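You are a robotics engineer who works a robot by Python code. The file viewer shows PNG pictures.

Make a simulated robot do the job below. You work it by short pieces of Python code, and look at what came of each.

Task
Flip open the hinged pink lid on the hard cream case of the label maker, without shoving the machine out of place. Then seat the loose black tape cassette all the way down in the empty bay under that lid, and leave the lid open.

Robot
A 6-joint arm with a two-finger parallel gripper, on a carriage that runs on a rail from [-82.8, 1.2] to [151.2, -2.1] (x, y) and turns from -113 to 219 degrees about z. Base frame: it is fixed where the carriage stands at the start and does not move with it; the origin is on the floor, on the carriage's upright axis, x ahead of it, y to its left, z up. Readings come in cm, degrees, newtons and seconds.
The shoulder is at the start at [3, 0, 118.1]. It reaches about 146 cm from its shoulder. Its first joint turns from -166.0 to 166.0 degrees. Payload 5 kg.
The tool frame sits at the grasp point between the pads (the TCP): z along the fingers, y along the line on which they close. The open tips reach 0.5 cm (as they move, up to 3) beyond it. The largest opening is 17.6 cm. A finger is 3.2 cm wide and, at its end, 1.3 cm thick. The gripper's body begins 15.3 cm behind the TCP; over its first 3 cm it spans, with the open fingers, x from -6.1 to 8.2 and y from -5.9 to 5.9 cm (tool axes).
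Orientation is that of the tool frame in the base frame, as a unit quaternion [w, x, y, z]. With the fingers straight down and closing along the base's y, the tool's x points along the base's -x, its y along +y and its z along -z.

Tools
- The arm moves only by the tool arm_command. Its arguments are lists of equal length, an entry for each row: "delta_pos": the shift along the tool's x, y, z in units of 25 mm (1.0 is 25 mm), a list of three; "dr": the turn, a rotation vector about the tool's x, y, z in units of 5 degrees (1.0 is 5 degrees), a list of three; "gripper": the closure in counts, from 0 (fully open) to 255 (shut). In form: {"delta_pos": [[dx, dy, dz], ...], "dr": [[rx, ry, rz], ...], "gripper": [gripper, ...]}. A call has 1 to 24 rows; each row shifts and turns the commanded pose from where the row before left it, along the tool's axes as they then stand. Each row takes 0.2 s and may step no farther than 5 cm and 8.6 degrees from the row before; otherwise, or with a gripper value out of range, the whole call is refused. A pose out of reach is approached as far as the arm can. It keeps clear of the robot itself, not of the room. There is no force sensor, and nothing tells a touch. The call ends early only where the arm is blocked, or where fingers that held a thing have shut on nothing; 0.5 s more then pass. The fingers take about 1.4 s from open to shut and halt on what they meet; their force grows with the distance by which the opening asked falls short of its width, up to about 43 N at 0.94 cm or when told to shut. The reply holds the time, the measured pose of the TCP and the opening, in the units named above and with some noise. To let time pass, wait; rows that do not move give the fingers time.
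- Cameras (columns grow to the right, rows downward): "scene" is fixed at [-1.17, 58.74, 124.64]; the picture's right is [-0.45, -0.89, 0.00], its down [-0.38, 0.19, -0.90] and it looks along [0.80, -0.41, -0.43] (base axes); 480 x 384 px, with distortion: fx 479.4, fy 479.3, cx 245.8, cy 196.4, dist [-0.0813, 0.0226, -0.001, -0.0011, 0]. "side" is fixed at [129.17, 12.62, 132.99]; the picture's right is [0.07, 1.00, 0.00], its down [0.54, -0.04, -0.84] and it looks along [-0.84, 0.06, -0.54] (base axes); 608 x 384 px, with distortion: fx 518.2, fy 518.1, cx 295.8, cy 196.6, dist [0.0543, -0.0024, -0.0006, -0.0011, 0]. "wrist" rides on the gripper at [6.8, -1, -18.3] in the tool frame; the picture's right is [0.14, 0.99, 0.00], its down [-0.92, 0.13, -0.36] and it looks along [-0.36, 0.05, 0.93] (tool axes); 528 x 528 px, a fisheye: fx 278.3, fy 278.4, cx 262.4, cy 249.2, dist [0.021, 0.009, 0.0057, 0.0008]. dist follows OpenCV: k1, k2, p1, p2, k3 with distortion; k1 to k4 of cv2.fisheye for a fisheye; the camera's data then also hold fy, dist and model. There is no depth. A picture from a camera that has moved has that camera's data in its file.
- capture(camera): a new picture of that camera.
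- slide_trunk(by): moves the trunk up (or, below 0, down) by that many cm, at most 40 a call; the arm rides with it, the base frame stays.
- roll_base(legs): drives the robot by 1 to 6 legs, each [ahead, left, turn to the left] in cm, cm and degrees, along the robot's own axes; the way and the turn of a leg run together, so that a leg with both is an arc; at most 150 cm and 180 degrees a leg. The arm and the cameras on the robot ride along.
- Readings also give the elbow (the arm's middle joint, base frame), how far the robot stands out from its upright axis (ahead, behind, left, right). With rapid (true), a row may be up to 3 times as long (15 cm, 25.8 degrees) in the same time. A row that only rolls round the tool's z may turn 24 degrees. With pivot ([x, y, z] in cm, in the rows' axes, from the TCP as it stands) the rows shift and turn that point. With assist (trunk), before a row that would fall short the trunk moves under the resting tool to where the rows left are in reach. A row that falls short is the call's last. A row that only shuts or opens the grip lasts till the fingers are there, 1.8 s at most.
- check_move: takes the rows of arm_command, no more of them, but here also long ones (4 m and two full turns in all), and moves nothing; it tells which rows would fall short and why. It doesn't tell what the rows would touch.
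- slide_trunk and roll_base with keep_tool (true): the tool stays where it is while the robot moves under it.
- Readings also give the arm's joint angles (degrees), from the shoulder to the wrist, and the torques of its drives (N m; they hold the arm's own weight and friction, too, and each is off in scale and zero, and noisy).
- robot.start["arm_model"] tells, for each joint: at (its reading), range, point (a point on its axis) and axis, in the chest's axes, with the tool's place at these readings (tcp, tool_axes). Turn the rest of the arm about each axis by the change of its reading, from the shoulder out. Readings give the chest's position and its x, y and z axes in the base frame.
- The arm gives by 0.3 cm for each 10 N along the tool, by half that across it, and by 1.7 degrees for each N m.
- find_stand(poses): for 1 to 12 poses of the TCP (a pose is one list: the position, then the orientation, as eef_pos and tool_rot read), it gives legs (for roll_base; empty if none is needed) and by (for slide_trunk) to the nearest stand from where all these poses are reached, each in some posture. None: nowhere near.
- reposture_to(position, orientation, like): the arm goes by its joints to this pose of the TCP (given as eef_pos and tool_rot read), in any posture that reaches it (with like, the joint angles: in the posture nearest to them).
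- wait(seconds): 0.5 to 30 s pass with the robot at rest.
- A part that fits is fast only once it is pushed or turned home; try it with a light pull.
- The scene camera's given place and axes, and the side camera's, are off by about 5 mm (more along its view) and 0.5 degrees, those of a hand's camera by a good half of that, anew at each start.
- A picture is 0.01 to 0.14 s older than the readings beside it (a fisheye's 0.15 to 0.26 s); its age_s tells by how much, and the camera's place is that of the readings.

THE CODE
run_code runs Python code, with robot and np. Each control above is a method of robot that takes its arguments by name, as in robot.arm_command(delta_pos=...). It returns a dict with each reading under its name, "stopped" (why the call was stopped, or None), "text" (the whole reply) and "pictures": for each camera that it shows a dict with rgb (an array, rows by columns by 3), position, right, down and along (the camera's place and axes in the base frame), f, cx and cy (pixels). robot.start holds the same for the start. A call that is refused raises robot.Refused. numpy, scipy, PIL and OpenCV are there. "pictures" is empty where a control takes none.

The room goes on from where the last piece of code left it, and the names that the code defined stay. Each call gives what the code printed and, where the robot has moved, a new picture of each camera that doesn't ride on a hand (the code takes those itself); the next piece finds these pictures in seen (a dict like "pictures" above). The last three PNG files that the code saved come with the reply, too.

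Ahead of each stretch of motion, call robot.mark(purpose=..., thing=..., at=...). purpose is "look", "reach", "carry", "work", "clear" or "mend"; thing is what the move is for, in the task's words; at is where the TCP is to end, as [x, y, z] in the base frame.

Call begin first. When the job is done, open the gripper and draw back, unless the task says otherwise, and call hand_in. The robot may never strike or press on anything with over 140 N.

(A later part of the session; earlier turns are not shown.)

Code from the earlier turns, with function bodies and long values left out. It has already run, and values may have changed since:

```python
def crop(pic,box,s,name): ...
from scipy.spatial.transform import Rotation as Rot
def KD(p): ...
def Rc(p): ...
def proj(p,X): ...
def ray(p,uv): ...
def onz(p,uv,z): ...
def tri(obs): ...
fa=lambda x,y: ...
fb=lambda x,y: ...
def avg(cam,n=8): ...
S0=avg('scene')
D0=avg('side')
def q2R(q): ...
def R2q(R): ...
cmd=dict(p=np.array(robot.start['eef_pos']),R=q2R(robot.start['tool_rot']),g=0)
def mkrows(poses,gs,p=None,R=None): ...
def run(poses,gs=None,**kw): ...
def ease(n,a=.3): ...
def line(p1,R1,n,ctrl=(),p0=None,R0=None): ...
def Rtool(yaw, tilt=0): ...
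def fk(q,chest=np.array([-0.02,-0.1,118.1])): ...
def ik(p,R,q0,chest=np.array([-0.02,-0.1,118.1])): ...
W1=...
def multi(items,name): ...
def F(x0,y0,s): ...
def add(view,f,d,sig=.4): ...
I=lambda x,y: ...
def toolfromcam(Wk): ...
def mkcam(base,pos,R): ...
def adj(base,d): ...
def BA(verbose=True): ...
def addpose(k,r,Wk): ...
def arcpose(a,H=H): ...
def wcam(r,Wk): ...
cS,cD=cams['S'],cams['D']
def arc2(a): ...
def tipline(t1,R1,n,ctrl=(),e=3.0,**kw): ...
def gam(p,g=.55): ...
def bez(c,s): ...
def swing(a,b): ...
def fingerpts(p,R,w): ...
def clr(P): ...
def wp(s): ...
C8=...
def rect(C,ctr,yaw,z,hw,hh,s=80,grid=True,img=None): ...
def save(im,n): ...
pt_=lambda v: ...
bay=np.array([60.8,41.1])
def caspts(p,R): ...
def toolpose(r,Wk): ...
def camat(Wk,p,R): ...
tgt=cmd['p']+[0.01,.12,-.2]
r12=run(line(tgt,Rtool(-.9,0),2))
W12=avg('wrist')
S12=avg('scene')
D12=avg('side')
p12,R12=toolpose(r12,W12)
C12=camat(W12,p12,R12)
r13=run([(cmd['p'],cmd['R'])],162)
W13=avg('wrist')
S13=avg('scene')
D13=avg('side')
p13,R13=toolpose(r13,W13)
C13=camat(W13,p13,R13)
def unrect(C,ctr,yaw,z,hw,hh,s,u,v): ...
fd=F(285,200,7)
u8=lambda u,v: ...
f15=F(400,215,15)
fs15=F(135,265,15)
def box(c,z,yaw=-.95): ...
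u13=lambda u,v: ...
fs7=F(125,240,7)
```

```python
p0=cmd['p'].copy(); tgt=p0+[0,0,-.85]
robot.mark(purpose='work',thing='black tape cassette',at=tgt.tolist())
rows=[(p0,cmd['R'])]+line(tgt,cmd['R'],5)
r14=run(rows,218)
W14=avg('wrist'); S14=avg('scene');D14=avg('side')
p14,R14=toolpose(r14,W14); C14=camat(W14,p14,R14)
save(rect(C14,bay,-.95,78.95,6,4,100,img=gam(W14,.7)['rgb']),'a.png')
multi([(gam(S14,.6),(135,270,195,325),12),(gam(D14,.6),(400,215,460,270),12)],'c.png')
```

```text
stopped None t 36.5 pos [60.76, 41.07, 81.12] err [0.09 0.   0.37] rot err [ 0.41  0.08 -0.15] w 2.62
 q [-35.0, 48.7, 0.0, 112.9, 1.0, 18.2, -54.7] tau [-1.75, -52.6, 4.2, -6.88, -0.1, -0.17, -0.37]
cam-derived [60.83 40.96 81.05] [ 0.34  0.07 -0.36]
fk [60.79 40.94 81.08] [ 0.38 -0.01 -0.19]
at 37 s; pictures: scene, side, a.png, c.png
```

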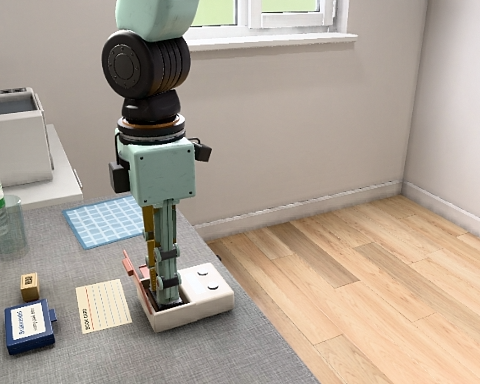

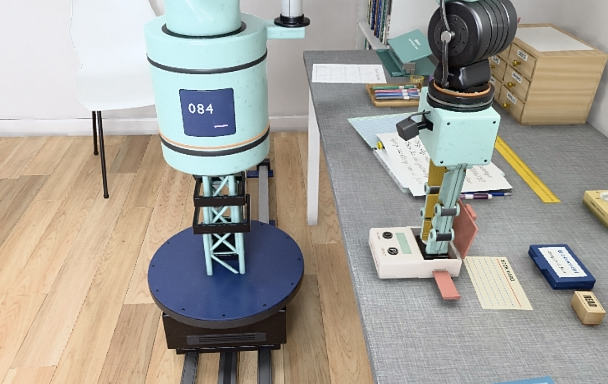

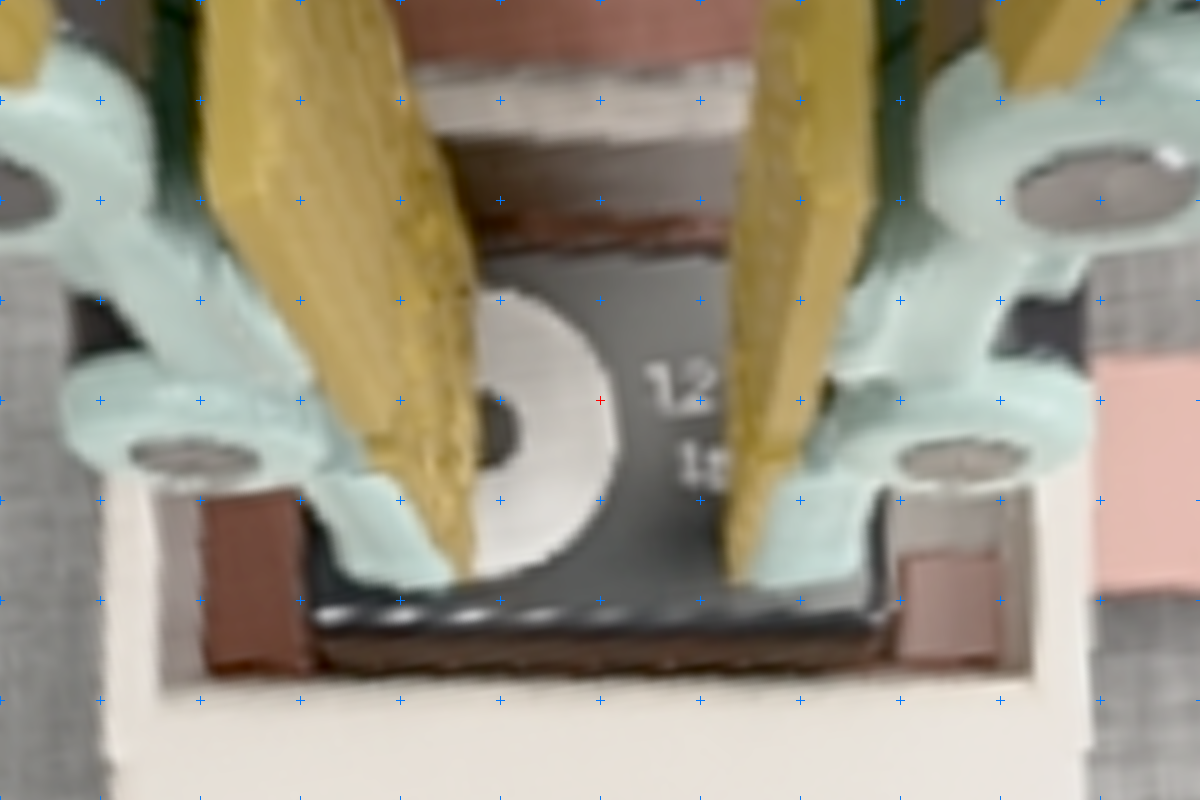

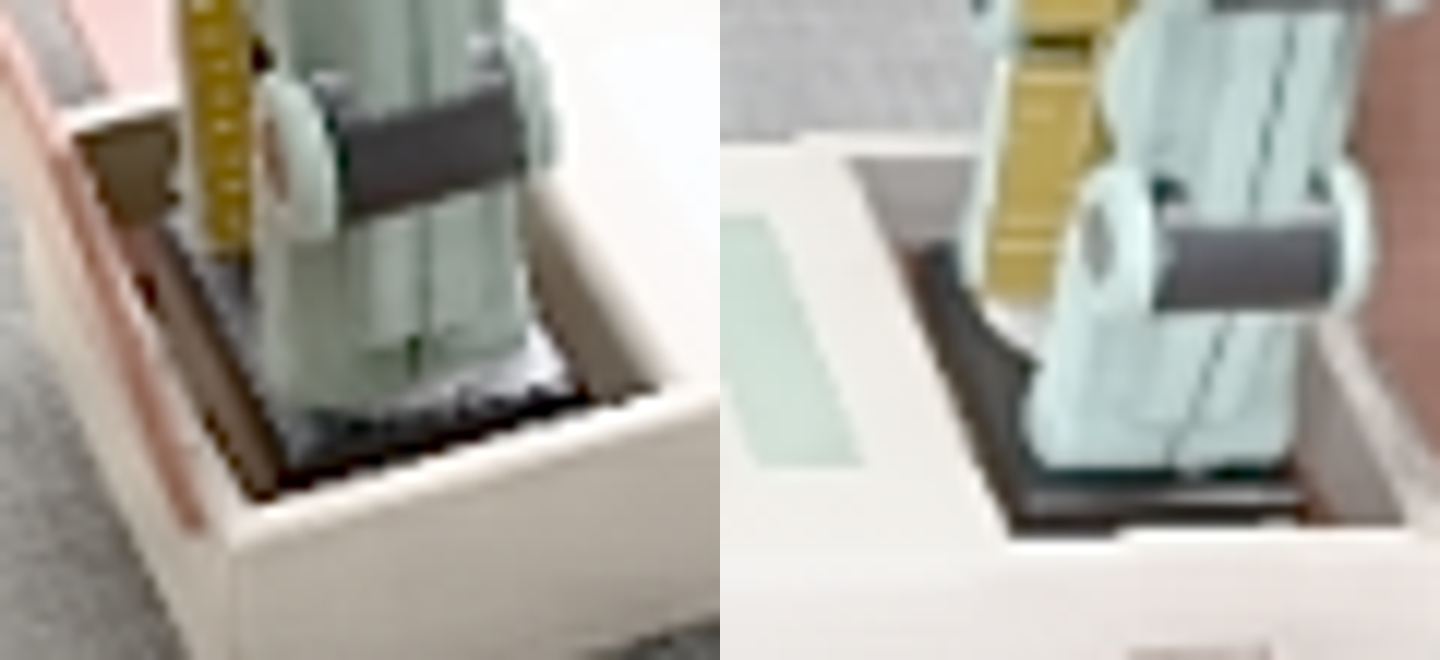

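```python
pf_=tipline((60.3,29,89),Rtool(-.9,12),12,ctrl=[(60.67,41.07,85),(60.5,39,88)])
gs=[]
for p_,R_ in pf_:
    z=(p_+R_.apply([0,0,3]))[2]; gs.append(218 if z<82.5 else max(0,gs[-1]-37))
print(gs,[clr(fingerpts(p_,R_,17.6*(1-g/255)))['lid'] for (p_,R_),g in zip(pf_,gs)])
ck=robot.check_move(**mkrows(pf_,gs))['text']; print(ck)
if 'every row' in ck:
    robot.mark(purpose='clear',thing='black tape cassette',at=pf_[-1][0].tolist())
    r15=run(pf_,gs)
    W15=avg('wrist'); S15=avg('scene');D15=avg('side')
    crop(W15,(170,180,370,380),5,'a.png')
    crop(S15,(110,220,260,340),7,'b.png')
    crop(D15,(355,185,505,305),7,'c.png')
```

```text
[218, 218, 218, 181, 144, 107, 70, 33, 0, 0, 0, 0] [1.5, 1.5, 1.6, 2.0, 2.7, 3.8, 5.7, 8.1, 10.8, 12.8, 14.2, 14.6]
every row is in reach
stopped None t 39.3 pos [60.29, 28.15, 91.98] err [-0.   -0.23  0.05] rot err [ 0.75 -0.14 -0.17] w 17.56
 q [-19.9, 36.3, 0.0, 125.8, 42.5, 17.6, -109.6] tau [-2.74, -50.2, 4.26, -9.01, 0.21, 0.27, -0.44]
at 39 s; pictures: scene, side, a.png, b.png, c.png
```

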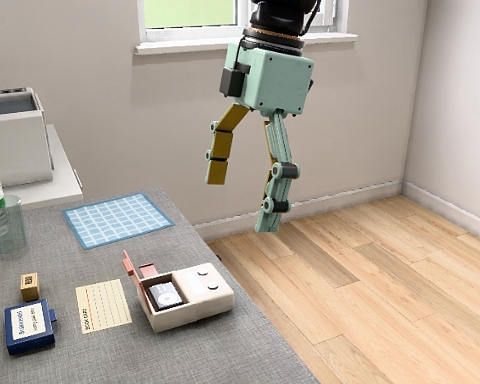

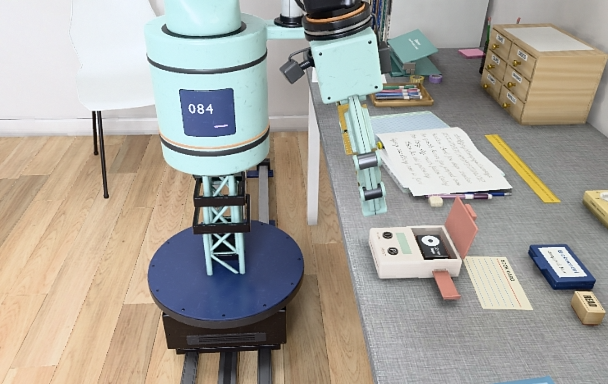

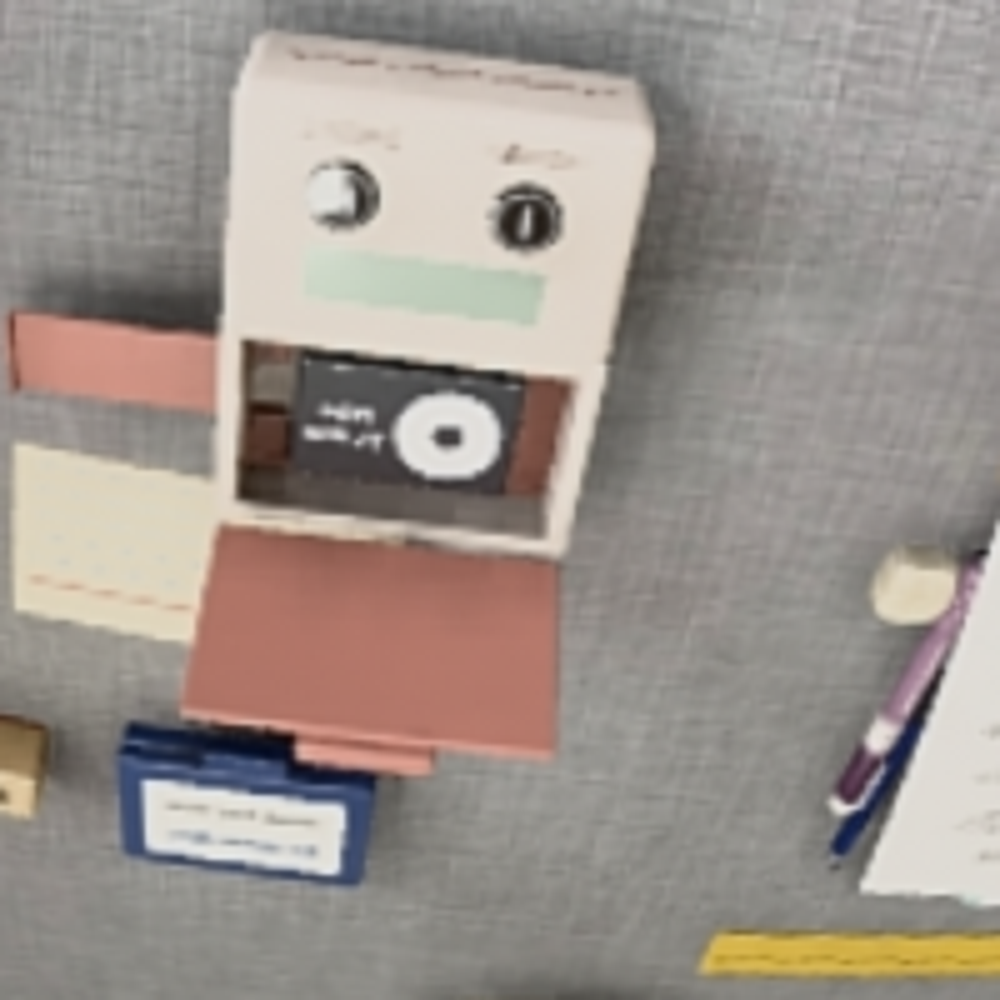

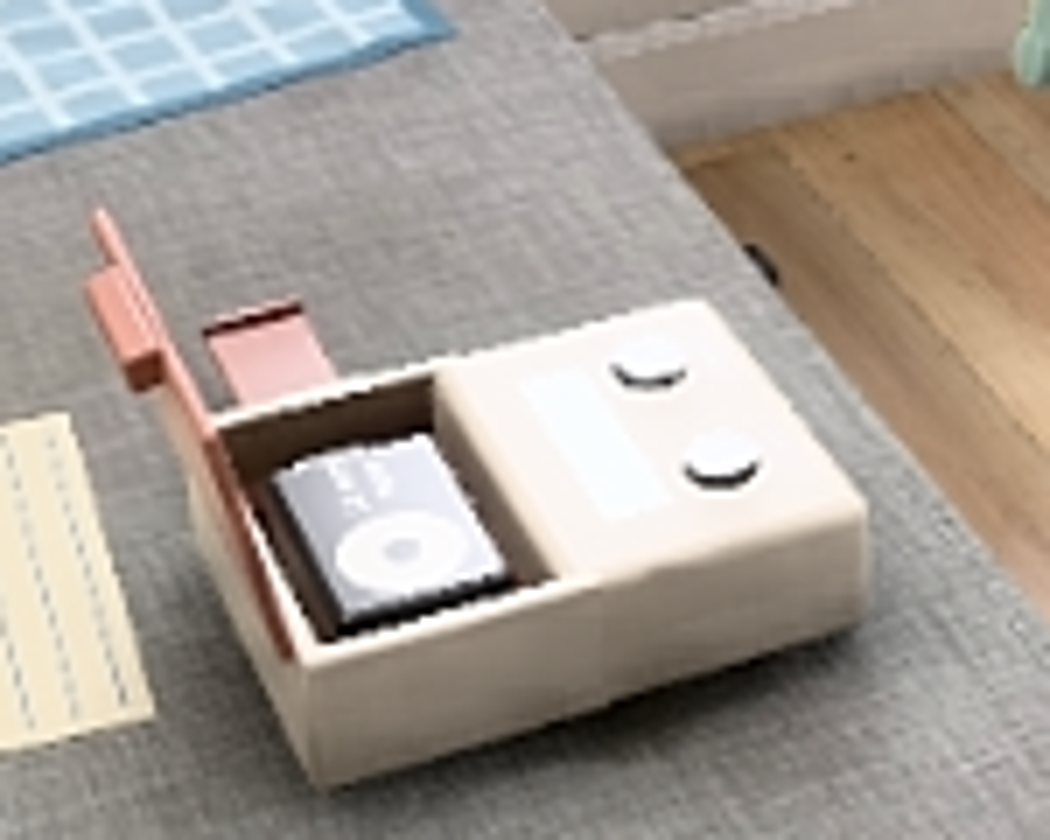

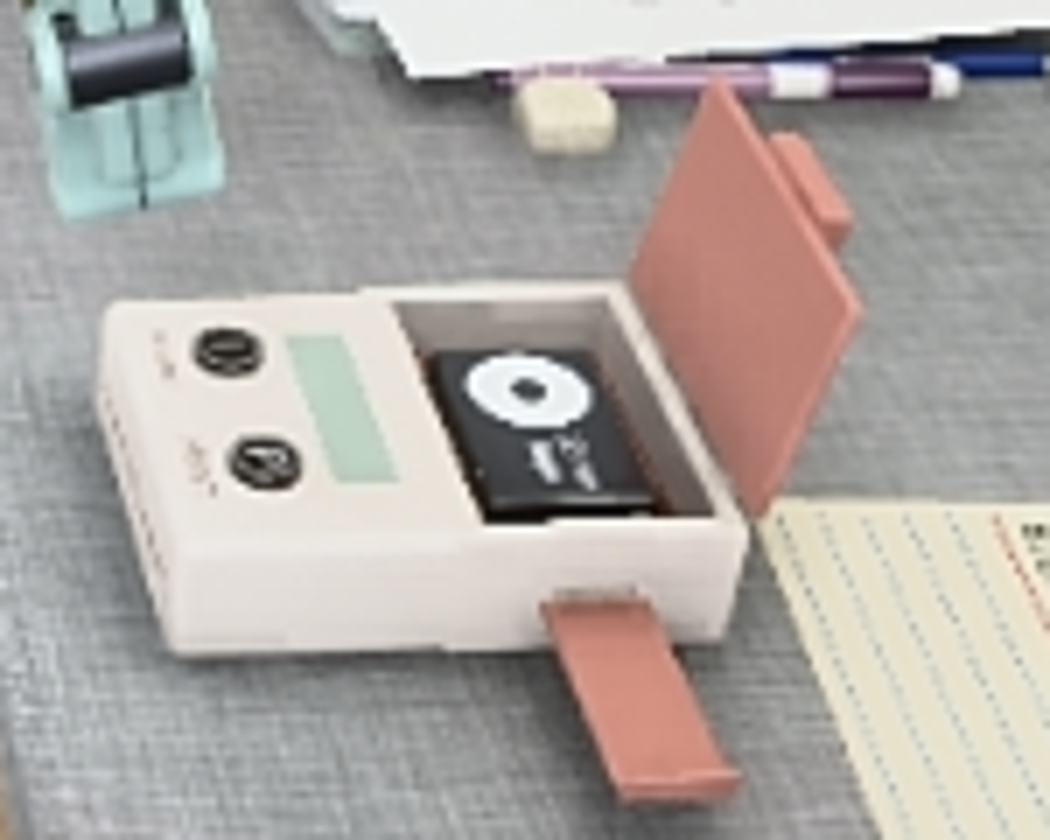

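```python
fs,fd=F(110,220,7),F(355,185,7)
for k,(a,b) in {'reel':((400,550),(528,390)),'c+x+y':((270,470),(656,500)),'c+x-y':((428,433),(492,503)),'c-x-y':((514,572),(430,353)),'c-x+y':((343,620),(580,349)),'btnP':((650,362),(266,461)),'btnI':((722,457),(229,351)),'lid-x':((216,431),(716,77)),'lid+x':((102,209),(855,312))}.items(): print(k,*tri([(cS,fs(*a)),(cD,fd(*b))]))
multi([(W1,(0,0,528,528),1),(W15,(0,0,528,528),1)],'a.png')
d=lambda a,b:np.clip(np.abs(a['rgb'].astype(int)-b['rgb'])*3,0,255).astype(np.uint8)
save(np.hstack([d(S0,S15),d(D0,D15)]),'b.png')
```

```text
reel [59.5  41.07 78.28] [array([ 0.2, -0. ]), array([0.2, 0. ])]
c+x+y [63.84 42.82 78.23] [array([-0.1, -0. ]), array([-0.1, -0. ])]
c+x-y [63.65 38.98 78.19] [array([ 0.2, -0. ]), array([0.2, 0. ])]
c-x-y [57.73 39.06 78.2 ] [array([-0.1,  0. ]), array([-0.1, -0. ])]
c-x+y [57.79 42.94 78.18] [array([ 0.4, -0. ]), array([0.3, 0. ])]
btnP [62.83 33.62 79.09] [array([ 0., -0.]), array([0., 0.])]
btnI [58.49 33.67 79.11] [array([-0.2,  0. ]), array([-0.2, -0. ])]
lid-x [56.1  45.69 85.11] [array([-0.3, -0. ]), array([-0.2,  0. ])]
lid+x [65.77 45.57 85.03] [array([-0.2, -0. ]), array([-0.2,  0. ])]
at 39 s; pictures: a.png, b.png
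```

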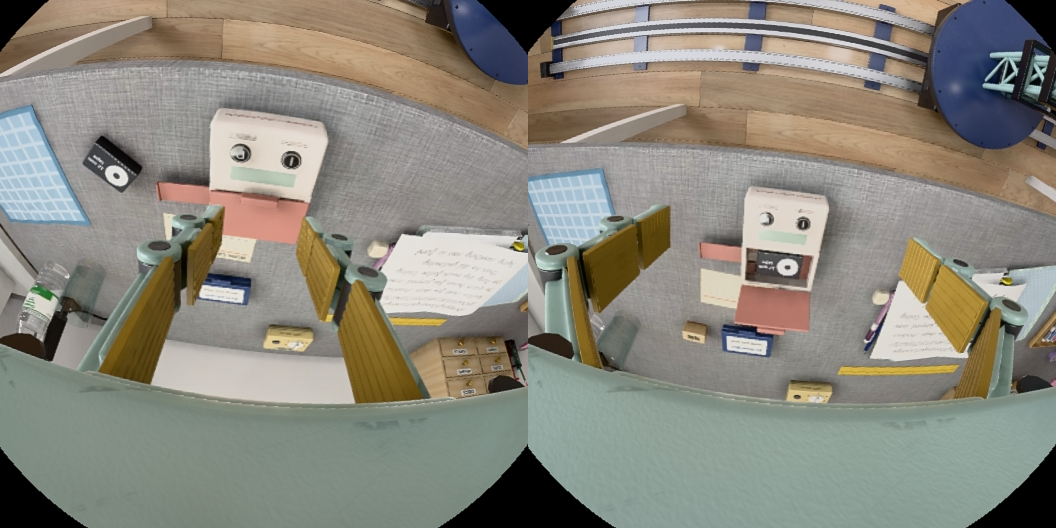

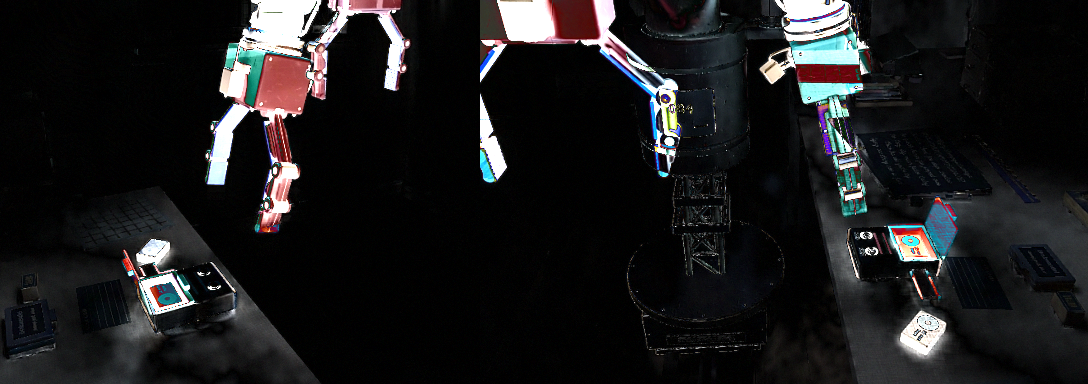

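Request:
hand_in()

```text
Handed in.
```

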